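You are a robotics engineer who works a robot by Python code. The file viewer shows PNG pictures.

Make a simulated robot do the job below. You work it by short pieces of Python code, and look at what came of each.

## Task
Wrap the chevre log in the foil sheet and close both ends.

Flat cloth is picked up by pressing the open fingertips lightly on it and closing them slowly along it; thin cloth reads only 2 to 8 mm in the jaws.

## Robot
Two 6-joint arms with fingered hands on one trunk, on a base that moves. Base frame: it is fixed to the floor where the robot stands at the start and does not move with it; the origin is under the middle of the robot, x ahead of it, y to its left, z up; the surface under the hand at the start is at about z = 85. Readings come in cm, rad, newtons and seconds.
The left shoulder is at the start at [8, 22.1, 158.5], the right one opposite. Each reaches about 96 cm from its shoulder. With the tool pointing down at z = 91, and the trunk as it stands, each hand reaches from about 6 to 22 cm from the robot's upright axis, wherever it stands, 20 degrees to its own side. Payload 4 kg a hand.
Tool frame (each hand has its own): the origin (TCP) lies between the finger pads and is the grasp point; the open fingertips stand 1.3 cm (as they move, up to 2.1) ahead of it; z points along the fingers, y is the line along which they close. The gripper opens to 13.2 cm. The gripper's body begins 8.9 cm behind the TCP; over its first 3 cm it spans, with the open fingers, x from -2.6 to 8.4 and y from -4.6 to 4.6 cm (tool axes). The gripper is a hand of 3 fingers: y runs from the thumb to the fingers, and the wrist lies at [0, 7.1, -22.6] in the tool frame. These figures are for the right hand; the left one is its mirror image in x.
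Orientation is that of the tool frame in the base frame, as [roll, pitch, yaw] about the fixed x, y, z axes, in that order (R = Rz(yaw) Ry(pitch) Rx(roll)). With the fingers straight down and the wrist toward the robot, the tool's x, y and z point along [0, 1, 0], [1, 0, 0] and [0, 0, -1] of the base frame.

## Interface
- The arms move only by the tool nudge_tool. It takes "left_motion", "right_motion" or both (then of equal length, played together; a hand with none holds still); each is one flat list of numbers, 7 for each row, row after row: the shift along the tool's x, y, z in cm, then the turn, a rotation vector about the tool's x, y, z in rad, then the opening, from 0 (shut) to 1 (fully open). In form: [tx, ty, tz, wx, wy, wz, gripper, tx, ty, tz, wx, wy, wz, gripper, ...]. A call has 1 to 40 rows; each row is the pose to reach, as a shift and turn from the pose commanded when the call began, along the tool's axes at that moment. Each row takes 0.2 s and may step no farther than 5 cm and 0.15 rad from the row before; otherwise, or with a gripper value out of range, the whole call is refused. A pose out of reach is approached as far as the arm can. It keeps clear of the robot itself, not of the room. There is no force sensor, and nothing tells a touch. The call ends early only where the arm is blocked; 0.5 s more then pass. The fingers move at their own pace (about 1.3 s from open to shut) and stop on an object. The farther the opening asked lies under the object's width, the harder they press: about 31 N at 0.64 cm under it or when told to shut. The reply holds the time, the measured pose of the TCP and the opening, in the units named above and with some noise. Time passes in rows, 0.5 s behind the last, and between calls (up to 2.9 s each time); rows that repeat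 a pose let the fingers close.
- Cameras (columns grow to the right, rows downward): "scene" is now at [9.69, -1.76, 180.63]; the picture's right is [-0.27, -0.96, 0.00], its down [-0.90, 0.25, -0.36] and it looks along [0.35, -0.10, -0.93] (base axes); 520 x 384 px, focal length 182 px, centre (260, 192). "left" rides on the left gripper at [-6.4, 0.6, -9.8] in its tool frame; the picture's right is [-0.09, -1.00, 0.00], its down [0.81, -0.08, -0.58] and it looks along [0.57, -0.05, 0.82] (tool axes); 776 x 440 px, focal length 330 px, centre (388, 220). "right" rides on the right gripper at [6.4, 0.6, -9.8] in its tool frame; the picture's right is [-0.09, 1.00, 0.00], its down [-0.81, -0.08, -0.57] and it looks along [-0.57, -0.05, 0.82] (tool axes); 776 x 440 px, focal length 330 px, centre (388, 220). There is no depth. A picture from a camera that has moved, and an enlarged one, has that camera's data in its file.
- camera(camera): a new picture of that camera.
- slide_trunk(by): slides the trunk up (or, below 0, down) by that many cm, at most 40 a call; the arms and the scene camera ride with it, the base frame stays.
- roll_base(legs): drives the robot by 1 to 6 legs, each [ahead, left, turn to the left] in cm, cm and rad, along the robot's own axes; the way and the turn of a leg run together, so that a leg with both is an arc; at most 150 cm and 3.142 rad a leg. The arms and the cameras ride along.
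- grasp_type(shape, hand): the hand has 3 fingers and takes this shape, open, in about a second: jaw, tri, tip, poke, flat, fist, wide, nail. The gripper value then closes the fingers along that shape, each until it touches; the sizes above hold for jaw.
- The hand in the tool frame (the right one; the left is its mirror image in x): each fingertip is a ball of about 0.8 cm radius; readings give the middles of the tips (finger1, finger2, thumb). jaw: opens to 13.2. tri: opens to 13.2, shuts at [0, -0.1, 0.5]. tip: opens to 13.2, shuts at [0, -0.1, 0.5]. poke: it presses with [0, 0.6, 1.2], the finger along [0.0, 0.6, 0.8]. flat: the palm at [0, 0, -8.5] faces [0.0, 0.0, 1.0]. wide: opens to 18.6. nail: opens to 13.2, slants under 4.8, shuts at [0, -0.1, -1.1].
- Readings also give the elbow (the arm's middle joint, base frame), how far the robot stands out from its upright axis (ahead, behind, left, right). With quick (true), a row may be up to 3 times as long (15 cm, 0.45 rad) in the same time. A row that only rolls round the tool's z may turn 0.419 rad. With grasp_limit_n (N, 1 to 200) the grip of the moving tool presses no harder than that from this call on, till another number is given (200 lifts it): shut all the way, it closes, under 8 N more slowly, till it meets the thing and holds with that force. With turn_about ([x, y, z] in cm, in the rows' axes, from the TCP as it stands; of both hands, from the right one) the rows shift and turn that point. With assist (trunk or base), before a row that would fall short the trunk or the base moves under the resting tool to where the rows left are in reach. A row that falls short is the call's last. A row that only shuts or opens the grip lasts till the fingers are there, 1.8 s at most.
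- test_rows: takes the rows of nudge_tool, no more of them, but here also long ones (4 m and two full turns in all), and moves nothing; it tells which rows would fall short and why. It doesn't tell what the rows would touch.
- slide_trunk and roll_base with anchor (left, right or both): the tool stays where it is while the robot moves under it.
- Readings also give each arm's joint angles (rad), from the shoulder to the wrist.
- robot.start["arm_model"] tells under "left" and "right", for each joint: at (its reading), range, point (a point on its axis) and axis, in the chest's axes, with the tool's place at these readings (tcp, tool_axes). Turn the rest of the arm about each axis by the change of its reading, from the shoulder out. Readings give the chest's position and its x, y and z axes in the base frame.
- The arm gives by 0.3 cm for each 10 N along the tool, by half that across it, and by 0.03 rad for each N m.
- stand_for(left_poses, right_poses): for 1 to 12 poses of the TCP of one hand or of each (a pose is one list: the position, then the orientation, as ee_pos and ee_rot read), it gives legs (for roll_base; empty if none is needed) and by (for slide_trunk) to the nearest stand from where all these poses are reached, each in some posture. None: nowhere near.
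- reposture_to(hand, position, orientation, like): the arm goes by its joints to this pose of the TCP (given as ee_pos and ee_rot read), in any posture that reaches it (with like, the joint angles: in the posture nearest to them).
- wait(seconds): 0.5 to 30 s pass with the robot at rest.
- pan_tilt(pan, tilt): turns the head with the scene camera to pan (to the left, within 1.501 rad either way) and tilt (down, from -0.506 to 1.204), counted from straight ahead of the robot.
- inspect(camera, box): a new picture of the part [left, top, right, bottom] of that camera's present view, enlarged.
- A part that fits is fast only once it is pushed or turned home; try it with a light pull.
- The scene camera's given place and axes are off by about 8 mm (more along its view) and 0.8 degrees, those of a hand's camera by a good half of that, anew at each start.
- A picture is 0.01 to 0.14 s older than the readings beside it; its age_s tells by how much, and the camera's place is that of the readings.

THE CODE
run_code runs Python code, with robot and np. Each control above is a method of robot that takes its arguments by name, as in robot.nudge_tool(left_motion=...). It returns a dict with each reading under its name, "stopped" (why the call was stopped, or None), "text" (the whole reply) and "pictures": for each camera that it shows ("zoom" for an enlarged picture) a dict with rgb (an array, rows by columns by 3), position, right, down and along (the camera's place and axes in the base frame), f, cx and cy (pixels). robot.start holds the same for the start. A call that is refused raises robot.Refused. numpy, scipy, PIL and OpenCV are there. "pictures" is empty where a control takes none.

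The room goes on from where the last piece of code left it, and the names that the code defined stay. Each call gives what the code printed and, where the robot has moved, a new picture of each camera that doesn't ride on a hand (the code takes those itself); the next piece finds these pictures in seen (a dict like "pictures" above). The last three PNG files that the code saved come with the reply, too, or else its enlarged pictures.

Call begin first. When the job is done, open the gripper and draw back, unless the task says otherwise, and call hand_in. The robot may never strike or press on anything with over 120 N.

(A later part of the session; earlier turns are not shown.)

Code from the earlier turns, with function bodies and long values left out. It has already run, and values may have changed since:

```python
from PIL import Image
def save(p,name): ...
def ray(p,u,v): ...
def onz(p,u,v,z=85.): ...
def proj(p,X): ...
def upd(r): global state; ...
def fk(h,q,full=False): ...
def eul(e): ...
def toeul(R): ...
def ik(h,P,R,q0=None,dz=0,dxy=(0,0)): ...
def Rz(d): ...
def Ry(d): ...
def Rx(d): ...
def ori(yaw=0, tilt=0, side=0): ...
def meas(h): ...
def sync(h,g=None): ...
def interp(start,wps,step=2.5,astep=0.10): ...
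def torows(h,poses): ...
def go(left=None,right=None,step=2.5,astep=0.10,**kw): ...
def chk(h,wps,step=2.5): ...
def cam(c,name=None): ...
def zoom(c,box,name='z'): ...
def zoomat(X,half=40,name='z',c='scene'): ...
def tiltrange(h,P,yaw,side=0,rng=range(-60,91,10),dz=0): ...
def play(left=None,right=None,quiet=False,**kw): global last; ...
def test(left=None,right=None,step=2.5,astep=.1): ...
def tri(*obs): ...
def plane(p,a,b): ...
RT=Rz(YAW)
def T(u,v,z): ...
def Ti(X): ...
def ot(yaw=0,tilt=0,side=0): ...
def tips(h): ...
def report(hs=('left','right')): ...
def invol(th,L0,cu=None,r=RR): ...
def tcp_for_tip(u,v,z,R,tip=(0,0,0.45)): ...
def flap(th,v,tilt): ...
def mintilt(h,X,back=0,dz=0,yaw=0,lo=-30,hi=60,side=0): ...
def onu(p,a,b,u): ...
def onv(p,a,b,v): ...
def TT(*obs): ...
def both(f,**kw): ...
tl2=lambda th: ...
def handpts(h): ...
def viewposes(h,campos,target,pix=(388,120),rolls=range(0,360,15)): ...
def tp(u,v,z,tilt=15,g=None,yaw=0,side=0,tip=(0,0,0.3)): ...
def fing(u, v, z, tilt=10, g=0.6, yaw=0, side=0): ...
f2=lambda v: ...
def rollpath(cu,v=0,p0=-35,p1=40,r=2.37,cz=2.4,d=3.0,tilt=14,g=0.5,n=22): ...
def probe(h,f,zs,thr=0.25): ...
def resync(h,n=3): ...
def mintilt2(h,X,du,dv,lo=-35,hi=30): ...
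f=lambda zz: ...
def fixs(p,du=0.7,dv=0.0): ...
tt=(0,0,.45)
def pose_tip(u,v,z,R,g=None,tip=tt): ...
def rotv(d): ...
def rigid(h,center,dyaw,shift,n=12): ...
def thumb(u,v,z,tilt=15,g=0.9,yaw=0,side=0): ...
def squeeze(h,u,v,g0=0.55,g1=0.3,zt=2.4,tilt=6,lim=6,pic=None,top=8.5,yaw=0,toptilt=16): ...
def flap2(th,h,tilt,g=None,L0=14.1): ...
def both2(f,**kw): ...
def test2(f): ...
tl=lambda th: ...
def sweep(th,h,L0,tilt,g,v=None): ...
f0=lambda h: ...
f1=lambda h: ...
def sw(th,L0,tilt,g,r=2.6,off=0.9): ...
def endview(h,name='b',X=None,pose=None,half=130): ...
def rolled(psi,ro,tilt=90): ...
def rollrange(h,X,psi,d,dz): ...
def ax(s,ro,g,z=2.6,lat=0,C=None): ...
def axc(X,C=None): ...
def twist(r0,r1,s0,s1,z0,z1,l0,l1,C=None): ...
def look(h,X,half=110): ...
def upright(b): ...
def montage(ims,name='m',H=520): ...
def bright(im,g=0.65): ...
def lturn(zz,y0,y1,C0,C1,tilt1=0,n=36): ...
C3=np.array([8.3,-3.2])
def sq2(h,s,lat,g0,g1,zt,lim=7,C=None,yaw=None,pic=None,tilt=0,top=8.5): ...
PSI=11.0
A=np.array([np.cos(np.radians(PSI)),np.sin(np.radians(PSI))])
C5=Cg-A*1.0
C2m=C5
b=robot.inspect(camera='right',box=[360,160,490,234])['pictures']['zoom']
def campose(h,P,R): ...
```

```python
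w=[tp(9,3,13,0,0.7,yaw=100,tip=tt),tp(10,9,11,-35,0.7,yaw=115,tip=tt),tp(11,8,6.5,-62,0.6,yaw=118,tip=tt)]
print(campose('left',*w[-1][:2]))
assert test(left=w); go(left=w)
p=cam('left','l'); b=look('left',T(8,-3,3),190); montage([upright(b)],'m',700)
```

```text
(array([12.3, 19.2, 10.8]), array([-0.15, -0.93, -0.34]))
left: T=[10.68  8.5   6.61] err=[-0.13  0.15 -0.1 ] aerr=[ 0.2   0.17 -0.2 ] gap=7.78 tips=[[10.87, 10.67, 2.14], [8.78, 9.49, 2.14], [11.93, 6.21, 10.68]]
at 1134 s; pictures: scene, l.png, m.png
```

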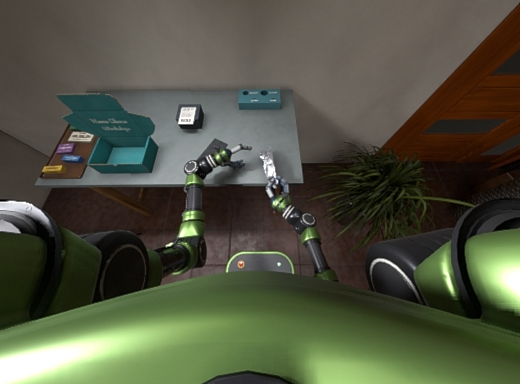

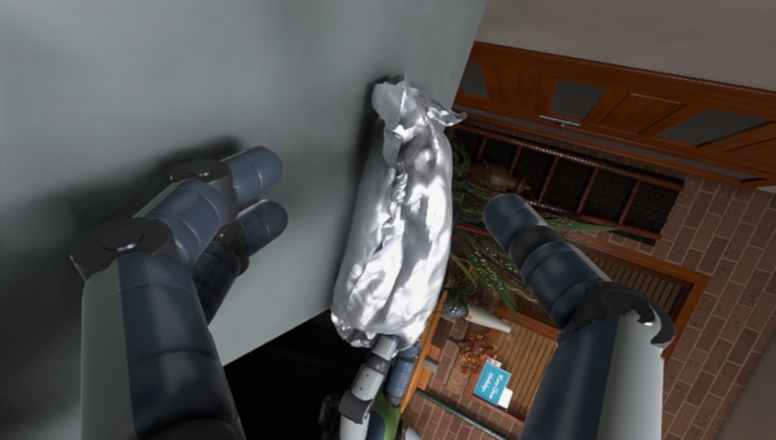

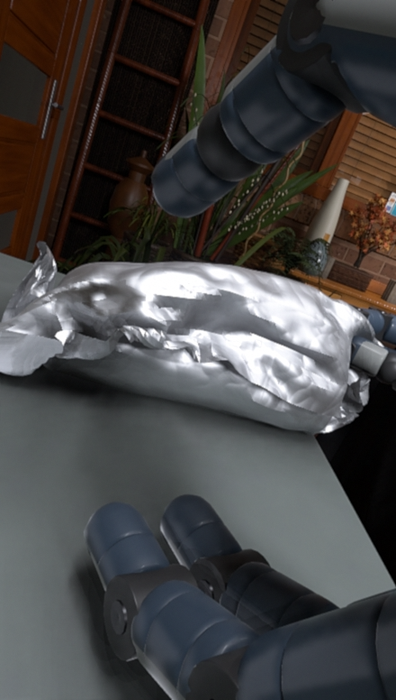

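```python
def zr(h,box,k):
    b=robot.inspect(camera=h,box=box)['pictures']['zoom']; return np.rot90(b['rgb'],k)
i1=zr('left',[310,60,490,220],1); i2=zr('left',[300,210,480,370],1)
montage([i1,i2],'m',700)
for s in (7,3,0,-3,-7):
    print(s,[ (z,np.round(proj(p,T(*(C2m-A*s),z)))) for z in (0,2.2,4.5,5.5,6.5,7.5)])
```

```text
7 [(0, array([343., 287.])), (2.2, array([365., 298.])), (4.5, array([390., 310.])), (5.5, array([401., 315.])), (6.5, array([413., 321.])), (7.5, array([425., 327.]))]
3 [(0, array([352., 245.])), (2.2, array([376., 255.])), (4.5, array([402., 266.])), (5.5, array([414., 271.])), (6.5, array([426., 277.])), (7.5, array([439., 282.]))]
0 [(0, array([359., 210.])), (2.2, array([384., 220.])), (4.5, array([412., 230.])), (5.5, array([425., 235.])), (6.5, array([438., 240.])), (7.5, array([451., 245.]))]
-3 [(0, array([367., 172.])), (2.2, array([393., 181.])), (4.5, array([423., 191.])), (5.5, array([436., 196.])), (6.5, array([450., 200.])), (7.5, array([464., 205.]))]
-7 [(0, array([379., 118.])), (2.2, array([407., 125.])), (4.5, array([438., 134.])), (5.5, array([453., 137.])), (6.5, array([468., 141.])), (7.5, array([483., 145.]))]
at 1134 s; pictures: m.png
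```

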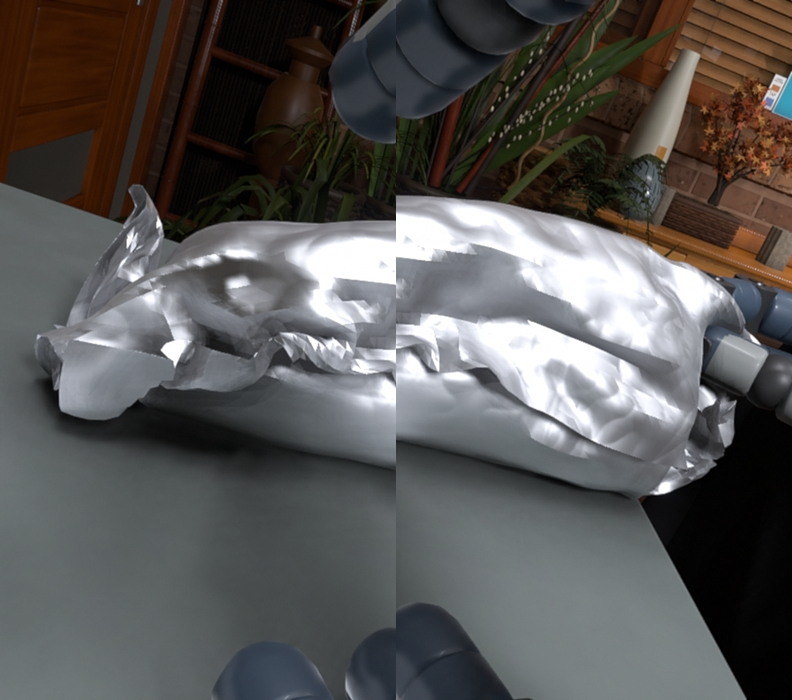

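```python
w=[tp(10,9,11,-35,0.6,yaw=115,tip=tt),tp(9,3,13,0,0.55,yaw=101,tip=tt)]
go(left=w,quiet=True)
N=np.array([-A[1],A[0]])
def pleat(s,zt=5.65,lat=0,g0=0.48,lim=8,C=None,tilt=0,pic=None,g1=0.0,top=10.5):
    C=C2m if C is None else C
    p=C-A*s+lat*N; y=PSI+90
    w=[tp(*p,top,0,g0,yaw=y,tip=tt),tp(*p,zt,tilt,g0,yaw=y,tip=tt)]
    assert test(left=w); go(left=w[:1],quiet=True); go(left=w[1:],step=1.0,quiet=True)
    go(left=[(None,None,g1,10),(None,None,None,3)],grasp_limit_n=lim)
    if pic: cam('right',pic+'r'); cam('left',pic+'l')
    go(left=[(None,None,0.3,4),(None,None,0.3,1)],quiet=True)
    go(left=[tp(*p,top,0,0.3,yaw=y,tip=tt)],step=1.0,quiet=True)
pleat(4.0,pic='a')
cam('right','r')
```

```text
left: T=[ 4.24 -4.09  6.16] err=[-0.05  0.12  0.06] aerr=[-0.21  0.02 -0.33] gap=0.6 tips=[[5.27, -3.2, 5.73], [2.99, -3.5, 5.74], [4.35, -4.79, 6.02]]
at 1150 s; pictures: scene, ar.png, al.png, r.png
```

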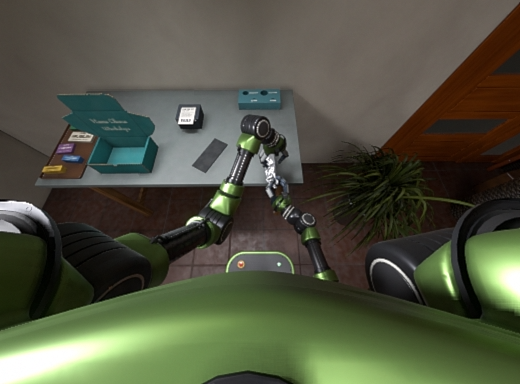

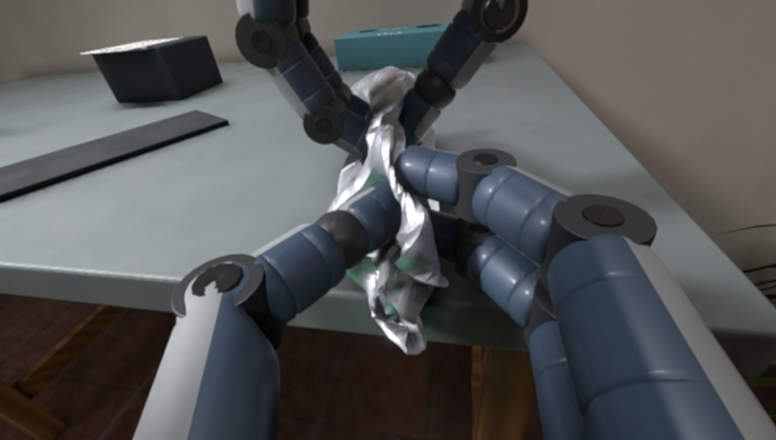

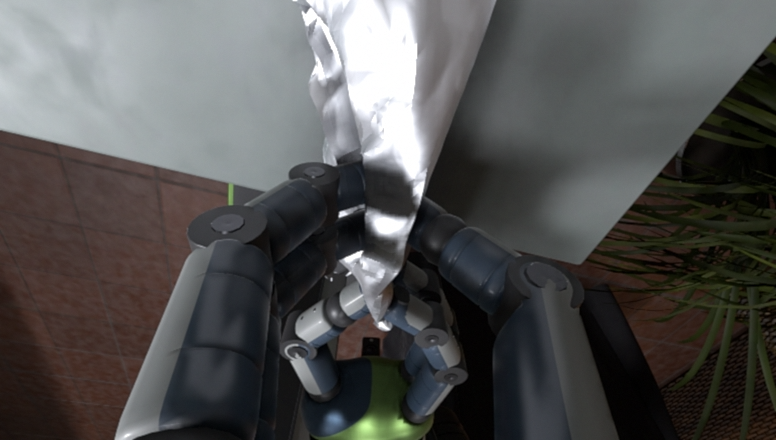

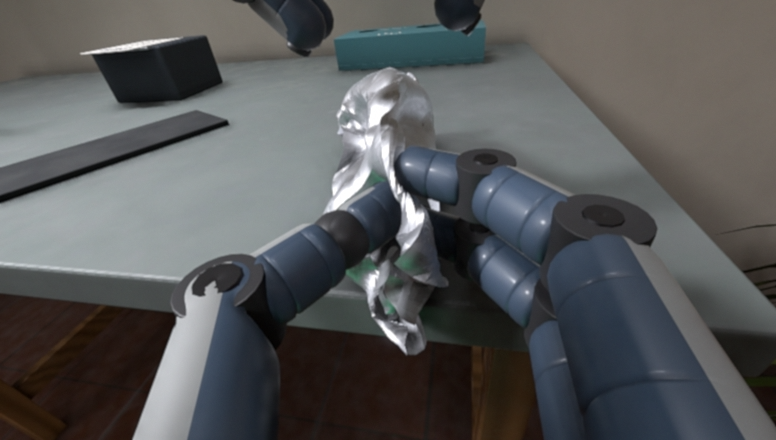

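```python
pleat(0.8,zt=5.55,pic='a')
pleat(-2.4,zt=5.45,pic='b')
cam('right','r')
```

```text
left: T=[ 7.14 -3.55  6.03] err=[-0.29  0.04  0.03] aerr=[-0.21  0.02 -0.33] gap=0.01 tips=[[8.28, -2.81, 5.39], [5.83, -3.1, 5.48], [7.26, -4.22, 5.46]]
left: T=[10.56 -2.95  5.89] err=[-0.01  0.03 -0.01] aerr=[-0.22  0.07 -0.27] gap=1.0 tips=[[11.58, -1.74, 5.48], [9.25, -2.39, 5.63], [10.64, -3.74, 5.77]]
at 1172 s; pictures: scene, br.png, bl.png, r.png
```

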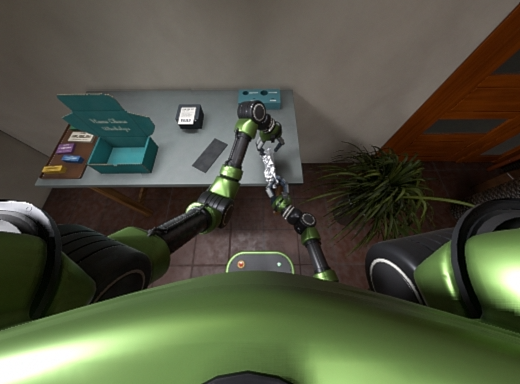

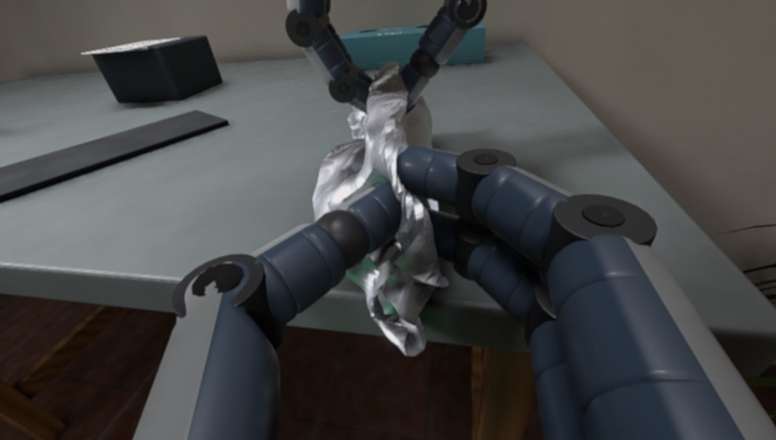

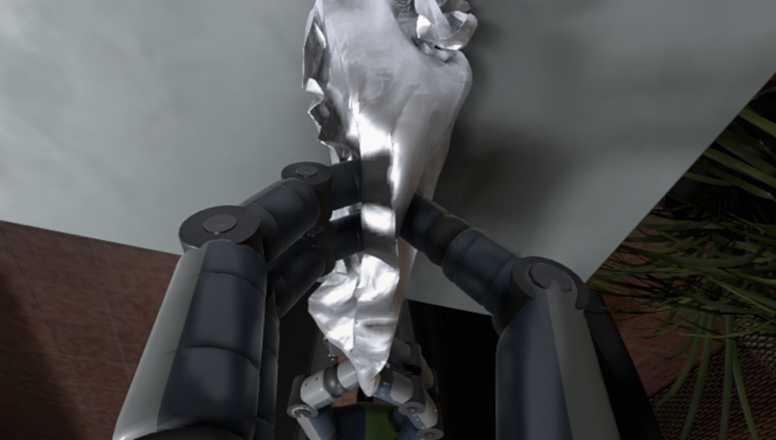

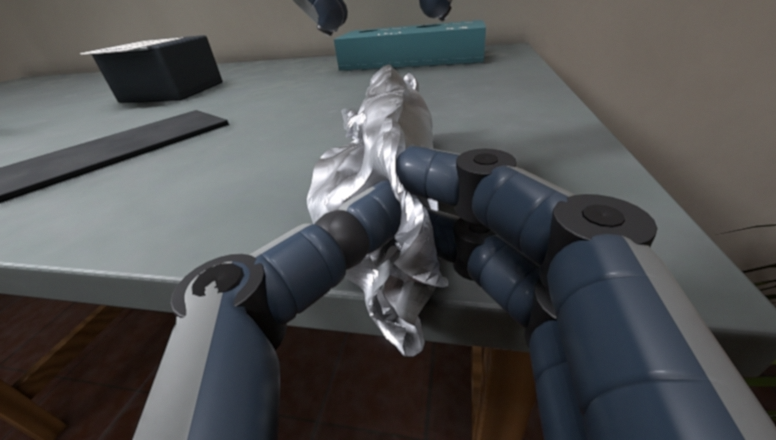

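```python
def sideview(name='m',u=11,v=8,Xc=None,yaw=118):
    w=[tp(9,3,13,0,0.6,yaw=100,tip=tt),tp(u-1,v+1,11,-35,0.6,yaw=yaw-3,tip=tt),tp(u,v,6.5,-62,0.6,yaw=yaw,tip=tt)]
    assert test(left=w); go(left=w,quiet=True)
    p=robot.camera(camera='left')['pictures']['left']
    x,y=proj(p,Xc if Xc is not None else T(8,-3,3))
    ims=[]
    for dy in (-85,85):
        y0=np.clip(y+dy-85,0,270)
        ims.append(zr('left',[int(x-90),int(y0),int(x+90),int(y0+170)],1))
    montage(ims,name,700); return p
def unside():
    go(left=[tp(10,9,11,-35,0.6,yaw=115,tip=tt),tp(9,3,13,0,0.55,yaw=101,tip=tt)],quiet=True)
p=sideview(); save(p,'l.png')
```

```text
at 1176 s; pictures: scene, m.png, l.png
```

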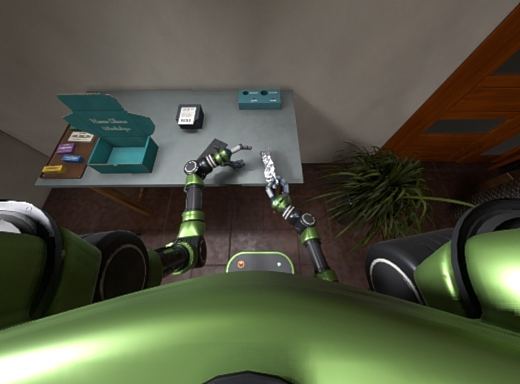

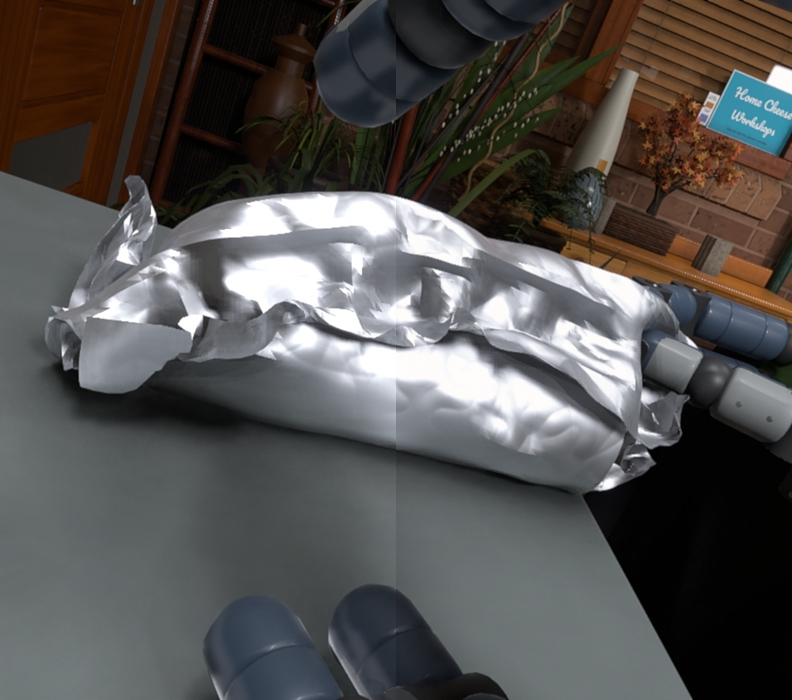

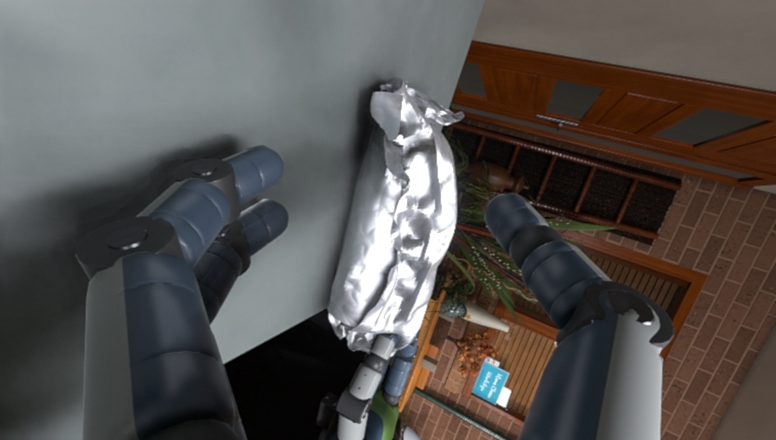

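```python
go(right=[(None,None,0.2,4),(None,None,0.35,3)],quiet=True)
go(right=[ax(11,90,0.35,5.3,-0.1)],step=0.7,quiet=True); cam('right','r0')
w=[ax(15,90,0.5,5.0,0),ax(16,90,0.6,0.5,0)]
assert test(right=w); go(right=w,step=1.5)
Xe=T(*(C2m-A*9),3.5)
cam('right','r'); b0=look('right',Xe,130)
i2=zr('left',[290,240,480,400],1)
montage([upright(b0),i2],'m',600)
```

```text
right: T=[-7.71 -6.6   0.47] err=[ 0.22 -0.03 -0.03] aerr=[-0.1   0.02 -0.17] gap=7.95 tips=[[-6.11, -11.18, 1.7], [-6.2, -11.18, -0.7], [-8.2, -1.83, 0.52]]
at 1182 s; pictures: scene, r0.png, r.png, m.png
```

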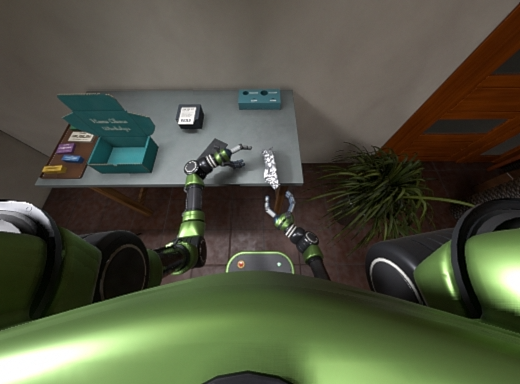

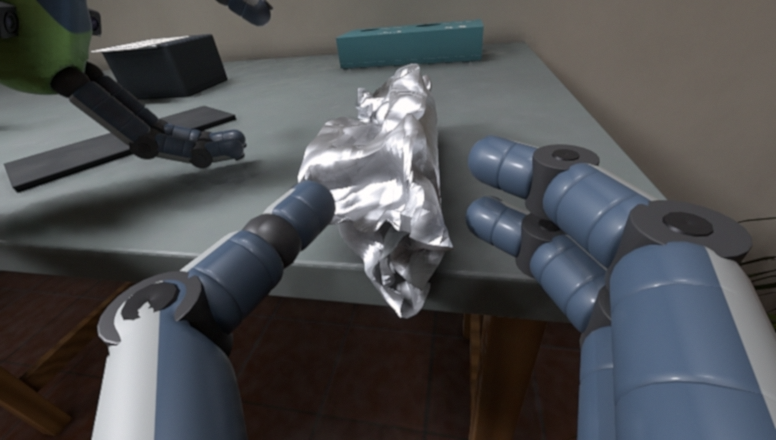

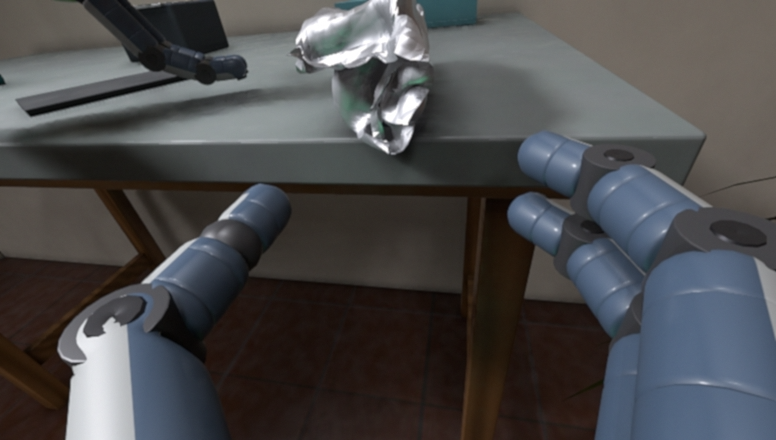

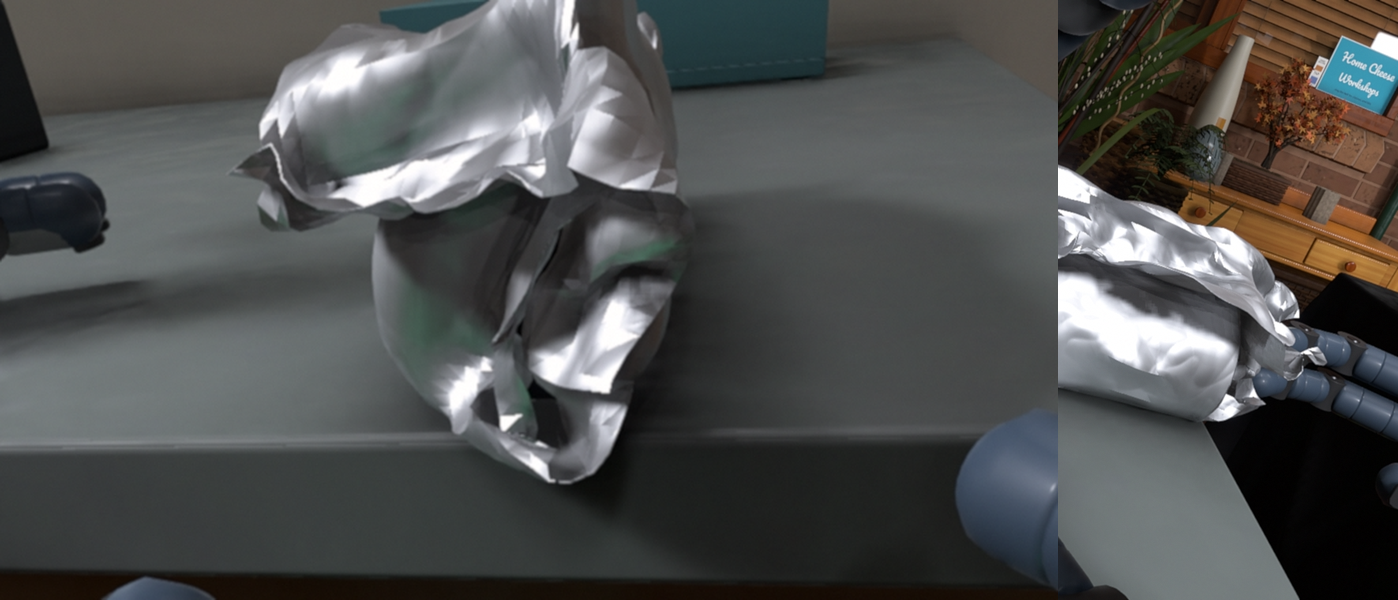

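```python
pr=robot.camera(camera='right')['pictures']['right']
unside()
w=[tp(*(C2m+A*2),11.5,0,0.6,yaw=PSI+90,tip=tt)]; go(left=w)
p=robot.camera(camera='left')['pictures']['left']
from PIL import ImageDraw
def overlay(p,C,psi,name,zc=2.25,sc=2,crop=None):
    a=np.array([np.cos(np.radians(psi)),np.sin(np.radians(psi))]); n=np.array([-a[1],a[0]])
    I=Image.fromarray(p['rgb'].astype(np.uint8)); I=I.resize((I.width*sc,I.height*sc),Image.LANCZOS); d=ImageDraw.Draw(I)
    for s in (-7.4,0,7.4):
        pts=[tuple(sc*np.array(proj(p,T(*(C-a*s+2.3*np.cos(t)*n),zc+2.3*np.sin(t))))) for t in np.linspace(0,2*np.pi,40)]
        d.line(pts,fill=(255,0,0),width=1)
    for l in (-2.3,2.3):
        d.line([tuple(sc*np.array(proj(p,T(*(C-a*s+l*n),zc)))) for s in (-7.4,7.4)],fill=(255,255,0),width=1)
    if crop: I=I.crop([c*sc for c in crop])
    I.save(name+'.png')
overlay(pr,C2m,PSI,'or',crop=(230,0,560,220),sc=3); overlay(p,C2m,PSI,'ol',crop=(200,0,580,400),sc=2)
```

```text
left: T=[10.14 -2.9  11.87] err=[-0.05  0.16 -0.08] aerr=[ 0.06  0.19 -0.21] gap=7.87 tips=[[10.4, 2.01, 11.44], [8.03, 1.52, 11.38], [11.09, -7.7, 11.46]]
at 1186 s; pictures: scene, or.png, ol.png
```

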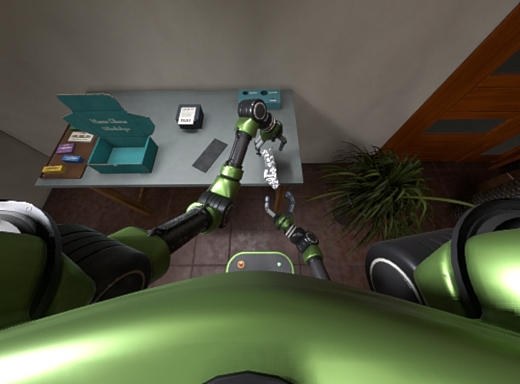

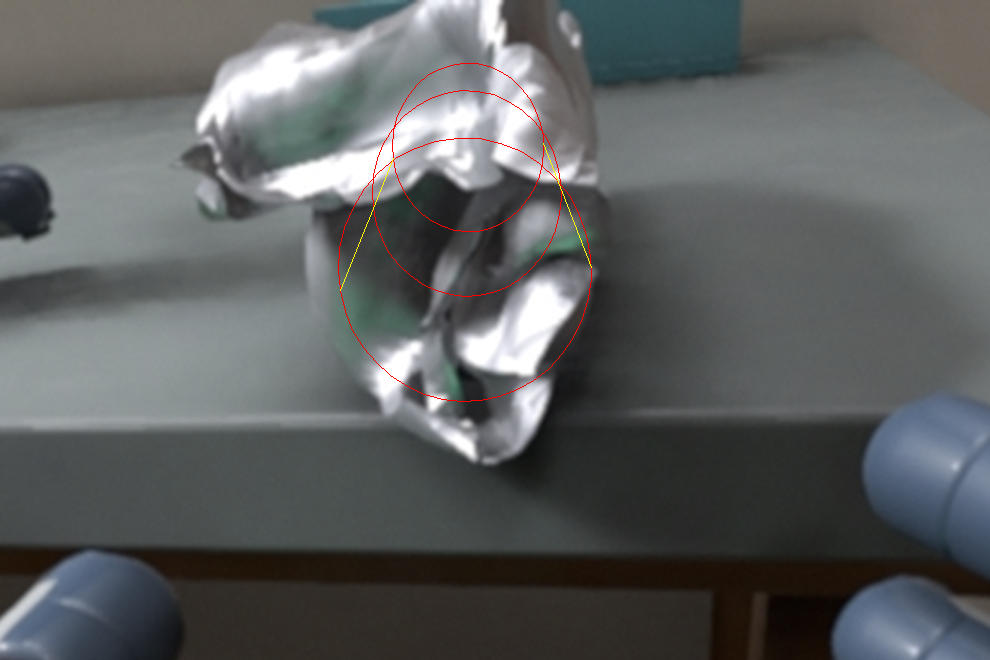

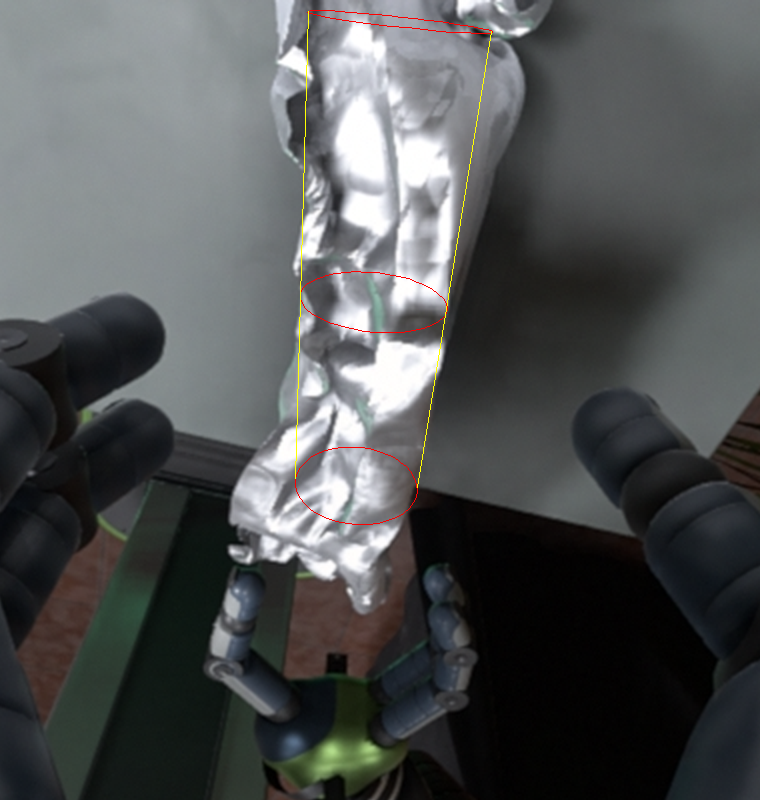

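```python
def setaxis(C,psi):
    global C2m,C3,PSI,A,N
    C2m=np.array(C,float); C3=C2m.copy(); PSI=psi; A=np.array([np.cos(np.radians(psi)),np.sin(np.radians(psi))]); N=np.array([-A[1],A[0]])
setaxis((7.95,-3.7),7.5)
overlay(p,C2m,PSI,'ol',crop=(200,0,580,400),sc=2)
go(right=[ax(18,90,0.6,3.5,0)],quiet=True)
q=C2m-A*5.3+N*0.15
w=[tp(*q,9.5,0,0.43,yaw=PSI+90,tip=tt),tp(*q,5.5,0,0.43,yaw=PSI+90,tip=tt)]
assert test(left=w); go(left=w[:1],quiet=True); go(left=w[1:],step=0.8)
cam('right','r'); cam('left','l')
```

```text
left: T=[ 2.53 -4.18  5.87] err=[-0.15  0.07 -0.08] aerr=[ 0.15 -0.04 -0.09] gap=5.61 tips=[[3.29, -0.45, 5.35], [0.89, -0.82, 5.4], [3.06, -7.84, 5.41]]
at 1191 s; pictures: scene, ol.png, r.png, l.png
```

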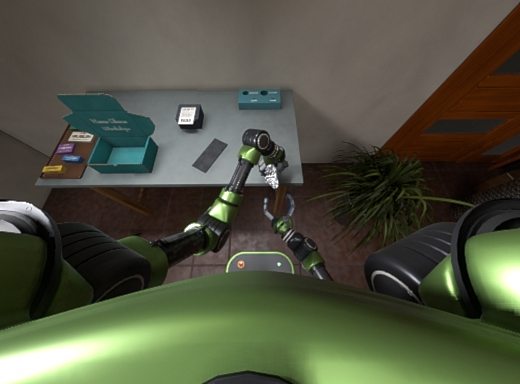

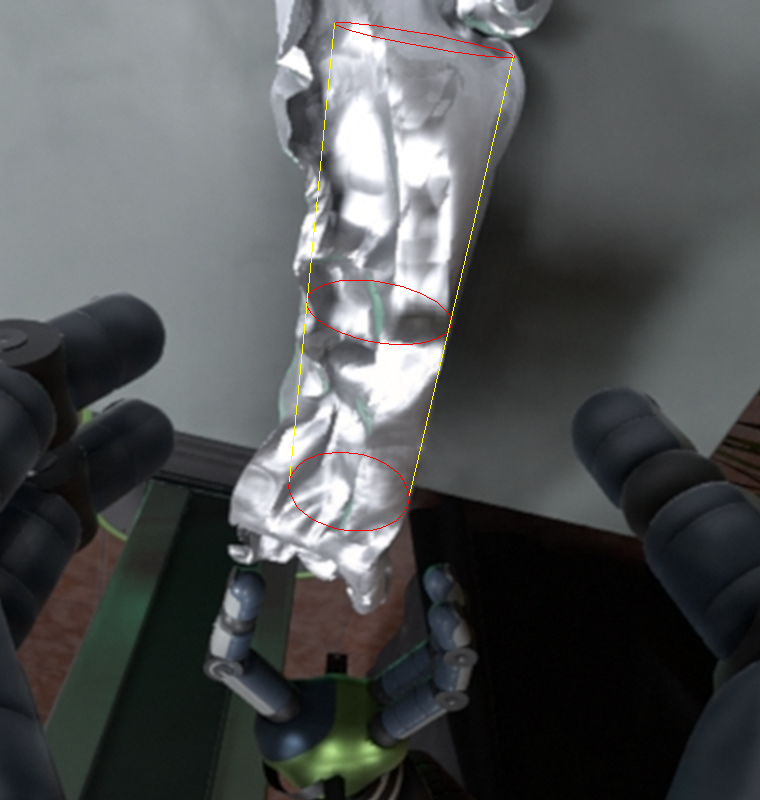

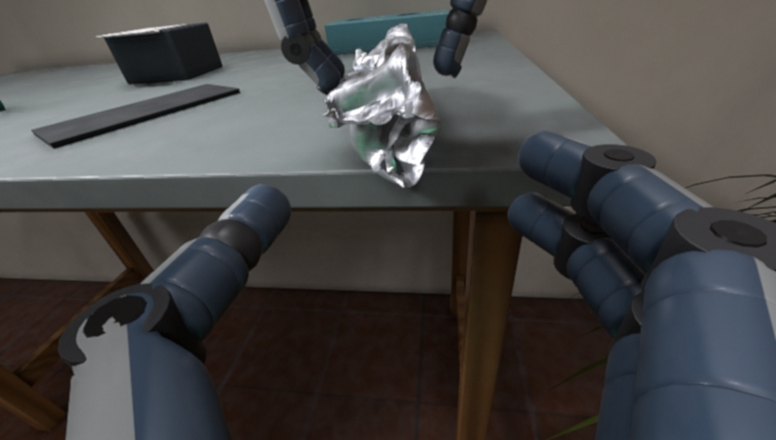

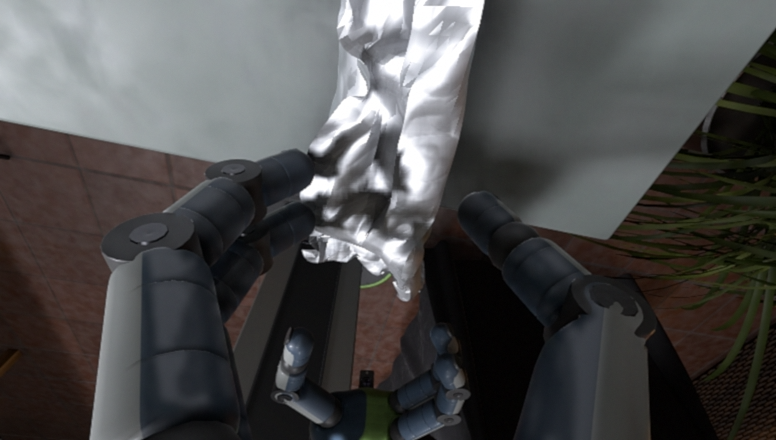

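```python
q=C2m-A*5.3
go(left=[tp(*(q-N*0.2),4.3,0,0.40,yaw=PSI+90,tip=tt)+(3,),tp(*q,2.6,0,0.37,yaw=PSI+90,tip=tt)+(3,)],step=0.6,quiet=True)
cam('right','r0')
go(left=[tp(*q,2.3,0,0.25,yaw=PSI+90,tip=tt)+(6,),(None,None,None,3)],grasp_limit_n=7)
cam('left','l'); montage([upright(look('right',T(*(C2m-A*8),3.5),110))],'m',600)
```

```text
left: T=[ 2.68 -4.34  3.09] err=[-0.02  0.06  0.34] aerr=[ 0.17 -0.15 -0.09] gap=4.7 tips=[[3.49, -1.0, 2.59], [1.09, -1.27, 2.55], [3.03, -7.42, 2.62]]
at 1195 s; pictures: scene, r0.png, l.png, m.png
```

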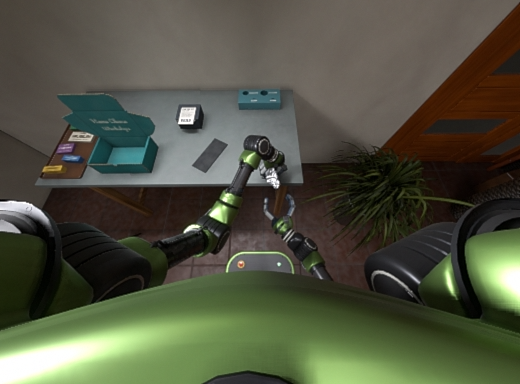

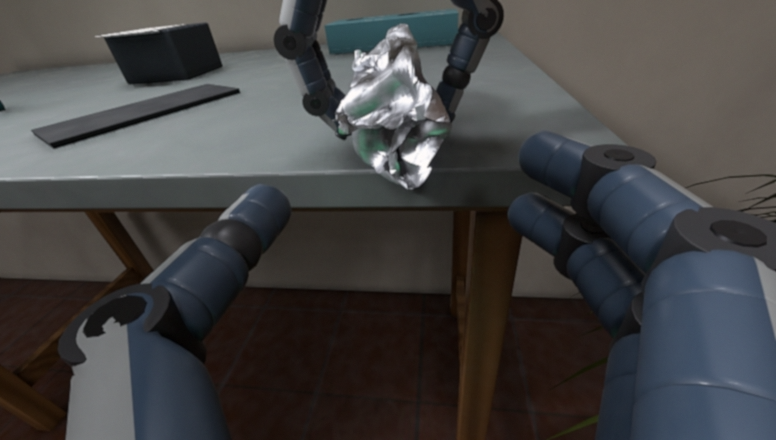

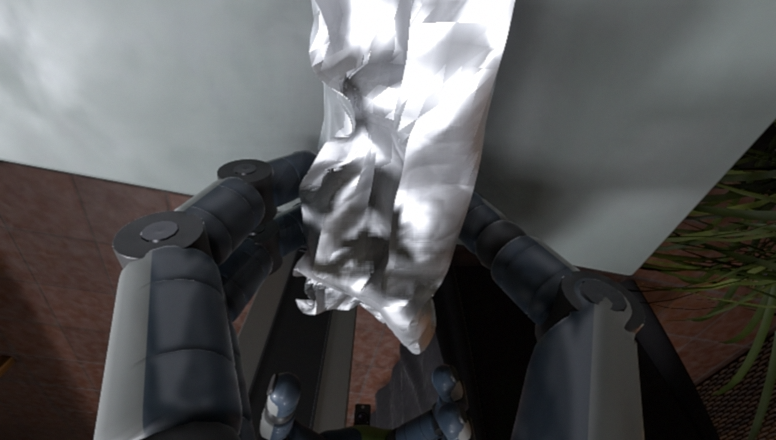

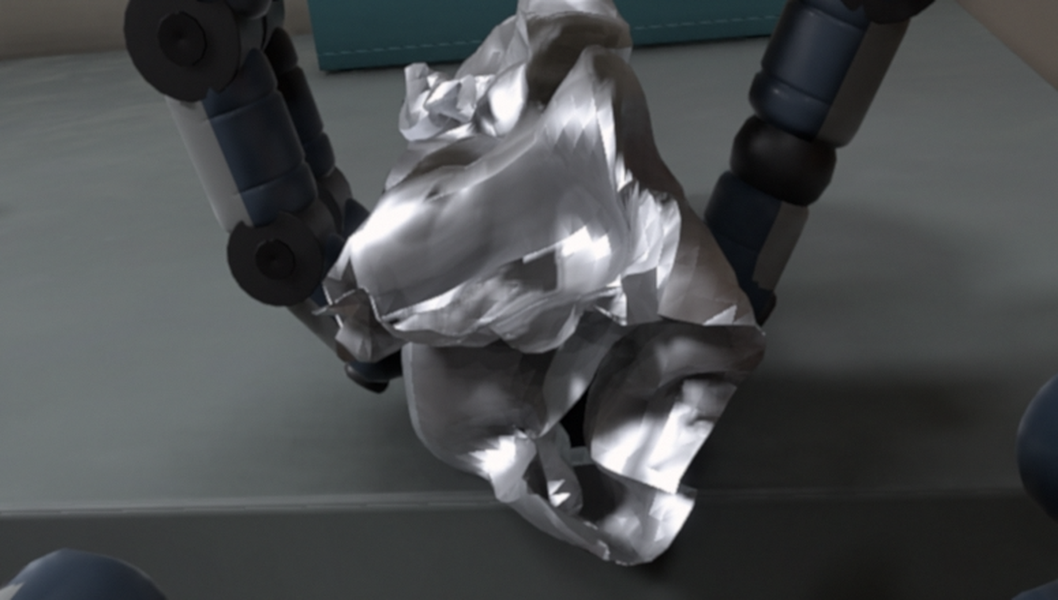

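```python
q=C2m-A*6.8
go(left=[tp(*(C2m-A*5.3),2.6,0,None,yaw=PSI+90,tip=tt),tp(*q,2.6,0,None,yaw=PSI+90,tip=tt)],step=0.4)
setaxis(C2m-A*1.5,PSI)
w=[ax(14,70,0.55,3.2,0.2),ax(9.3,70,0.55,3.2,0.2)]
assert test(right=w); go(right=w,step=1.2)
cam('right','r'); cam('left','l')
```

```text
left: T=[ 1.25 -4.55  3.  ] err=[ 0.04  0.04 -0.05] aerr=[ 0.2   0.03 -0.09] gap=4.72 tips=[[2.06, -1.22, 2.5], [-0.35, -1.49, 2.39], [1.6, -7.63, 2.53]]
right: T=[-3.06 -5.02  3.19] err=[ 0.17 -0.05 -0.01] aerr=[ 0.03 -0.09  0.08] gap=7.31 tips=[[-1.95, -8.58, 5.81], [-1.85, -9.47, 3.6], [-3.16, -0.61, 1.65]]
at 1199 s; pictures: scene, r.png, l.png
```

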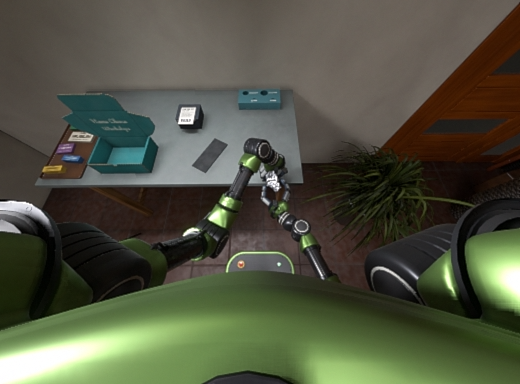

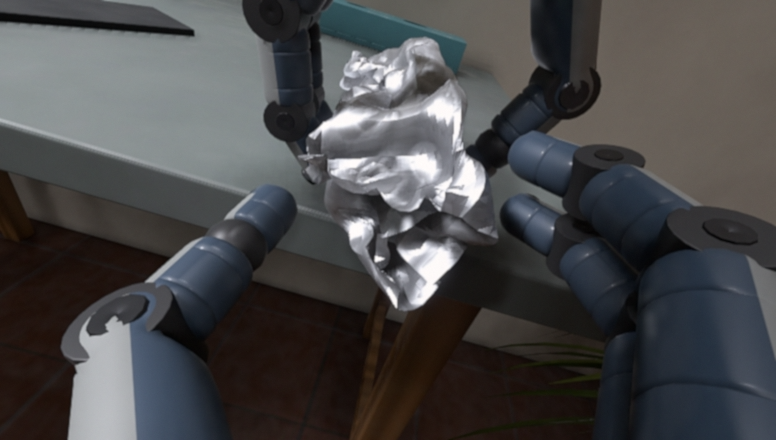

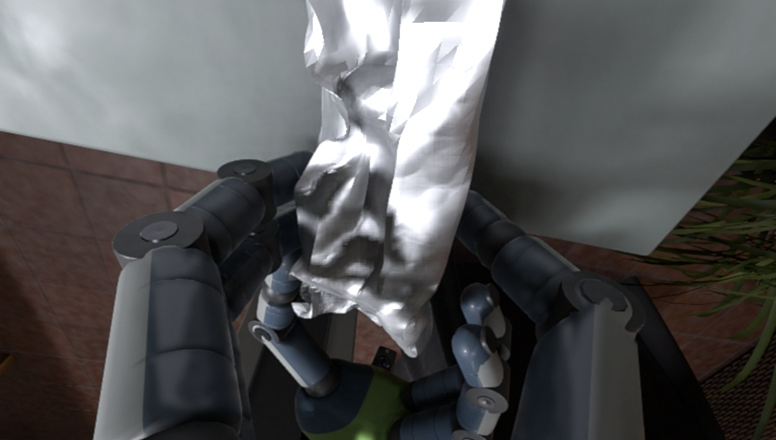

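```python
w=[ax(9.8,25,0.58,3.2,0.2),ax(9.8,-20,0.58,3.0,0.2),ax(9.1,-20,0.56,2.9,0.2)]
assert test(right=w); go(right=w,step=1.2)
cam('right','r'); cam('left','l')
```

```text
right: T=[-2.93 -5.02  2.92] err=[ 0.1  -0.08  0.02] aerr=[ 0.07 -0.03  0.19] gap=7.32 tips=[[-2.77, -2.27, 6.7], [-2.58, -4.52, 7.52], [-2.23, -6.42, -1.29]]
at 1204 s; pictures: scene, r.png, l.png
```

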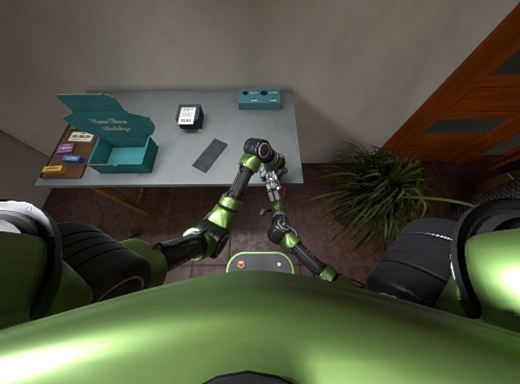

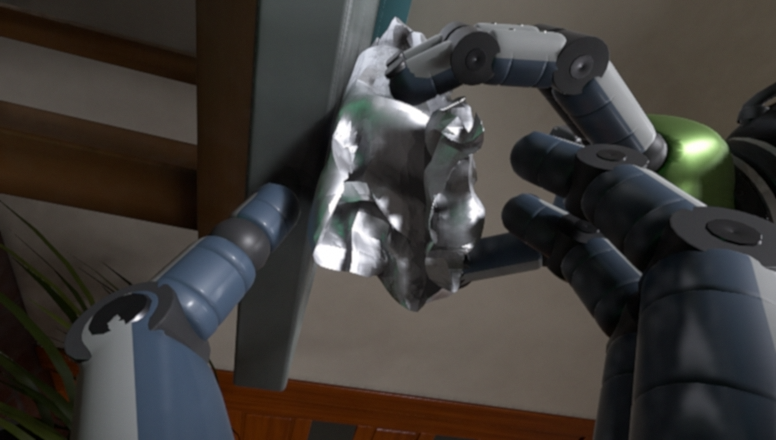

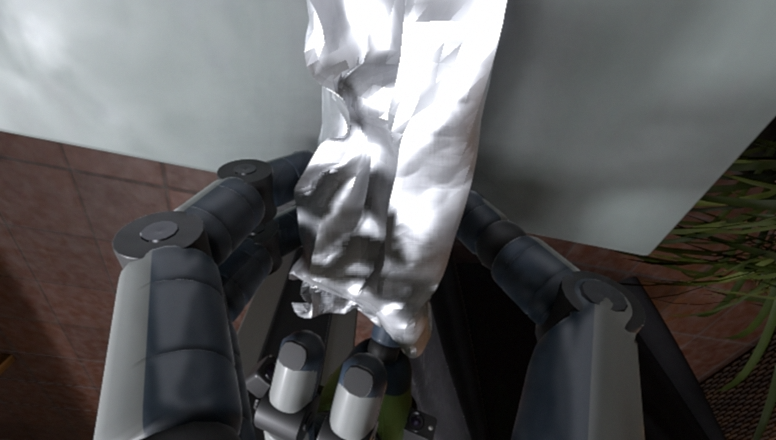

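```python
go(right=[ax(8.9,-20,0.45,2.8,0.1)+(3,),ax(8.9,-20,0.25,2.6,0)+(5,),(None,None,None,2)],grasp_limit_n=18)
cam('right','r0')
go(right=[ax(8.9,-20,0.0,2.5,0)+(6,),(None,None,None,3)],grasp_limit_n=18); report(['left'])
cam('right','r'); cam('left','l')
```

```text
right: T=[-2.76 -5.17  2.63] err=[ 0.05 -0.05  0.03] aerr=[ 0.07 -0.03  0.07] gap=3.28 tips=[[-2.57, -3.18, 4.55], [-2.19, -5.38, 5.26], [-2.33, -5.9, 0.26]]
right: T=[-2.75 -5.16  2.6 ] err=[ 0.06 -0.04  0.1 ] aerr=[ 0.07 -0.03  0.07] gap=0.78 tips=[[-2.62, -3.88, 2.71], [-2.35, -6.05, 3.53], [-2.69, -5.27, 2.14]]
left: T=[ 1.25 -4.54  2.98] err=[ 0.04  0.05 -0.07] aerr=[ 0.2   0.03 -0.09] gap=4.68 tips=[[2.06, -1.21, 2.48], [-0.35, -1.48, 2.37], [1.6, -7.62, 2.51]]
at 1211 s; pictures: scene, r0.png, r.png, l.png
```

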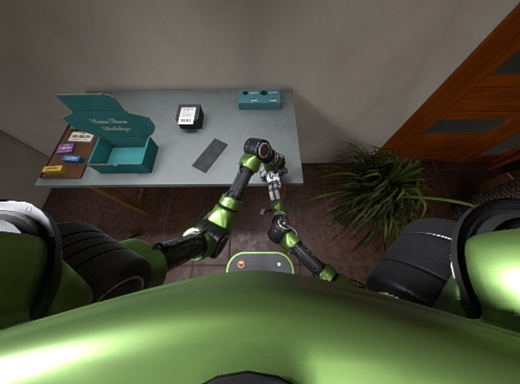

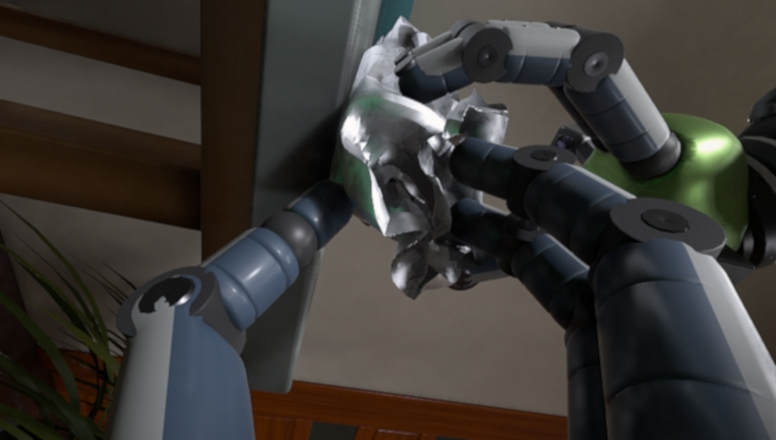

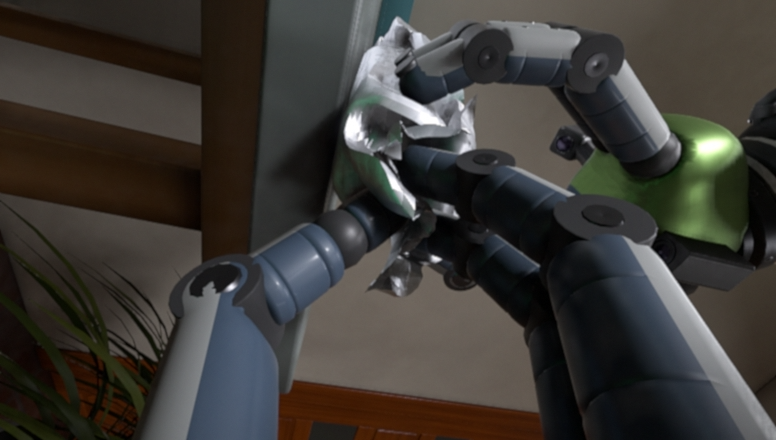

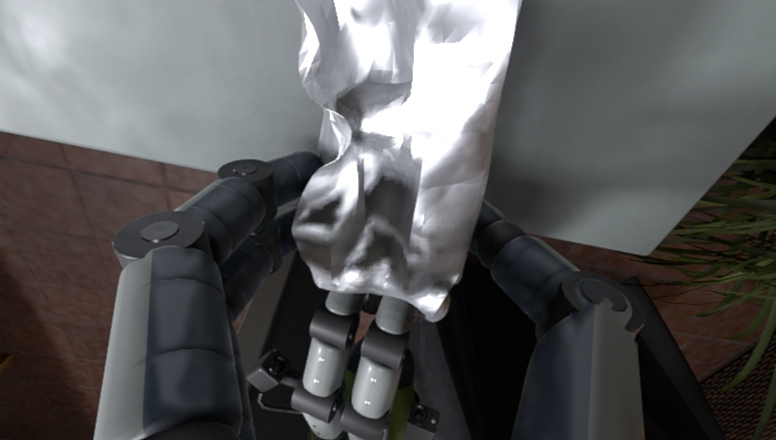

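```python
go(right=[(None,None,0.2,4),(None,None,0.32,3)],quiet=True)
go(right=[ax(11.5,-20,0.32,2.6,0)],step=0.7,quiet=True)
go(right=[ax(14,-20,0.55,2.6,0)],step=1.2,quiet=True)
Xe=T(*(C2m-A*8.3),2.7)
i1=upright(look('right',Xe,100))
w=[ax(14,40,0.55,2.6,0),ax(14,90,0.55,2.6,0)]; assert test(right=w); go(right=w)
i2=upright(look('right',Xe,100)); montage([i1,i2],'m',600); cam('left','l')
```

```text
right: T=[-7.73 -5.8   2.58] err=[ 0.14 -0.02 -0.02] aerr=[ 0.09 -0.05  0.13] gap=7.25 tips=[[-6.69, -10.09, 3.75], [-6.59, -10.11, 1.37], [-7.93, -1.34, 2.59]]
at 1222 s; pictures: scene, m.png, l.png
```

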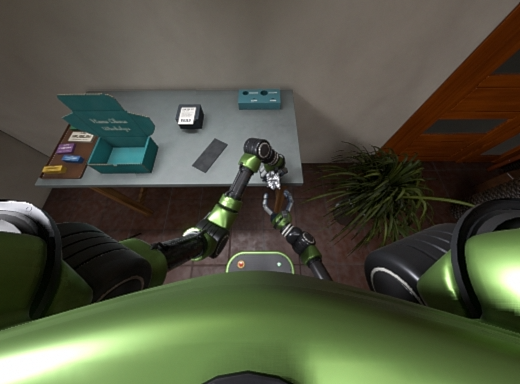

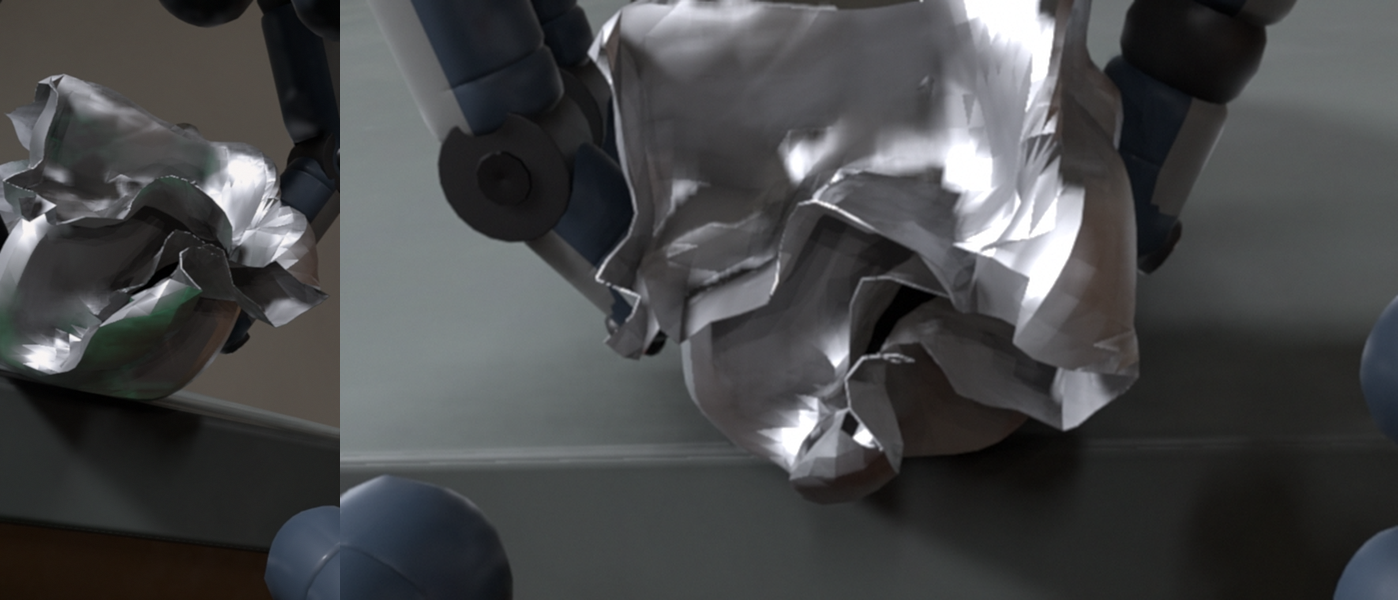

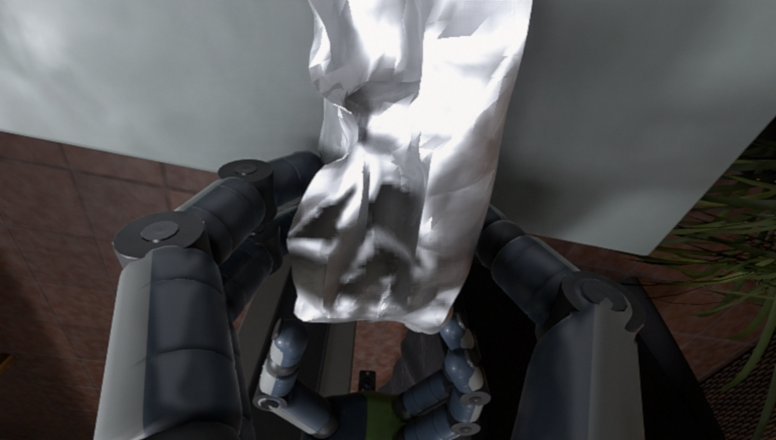

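```python
pr=robot.camera(camera='right')['pictures']['right']
overlay(pr,C2m,PSI,'or',crop=(230,0,560,260),sc=3)
w=[ax(14,45,0.55,2.6,0),ax(13,0,0.6,2.6,0)]; go(right=w,quiet=True)
pr2=robot.camera(camera='right')['pictures']['right']
overlay(pr2,C2m,PSI,'or2',crop=(230,0,560,300),sc=3)
```

```text
at 1226 s; pictures: scene, or.png, or2.png
```

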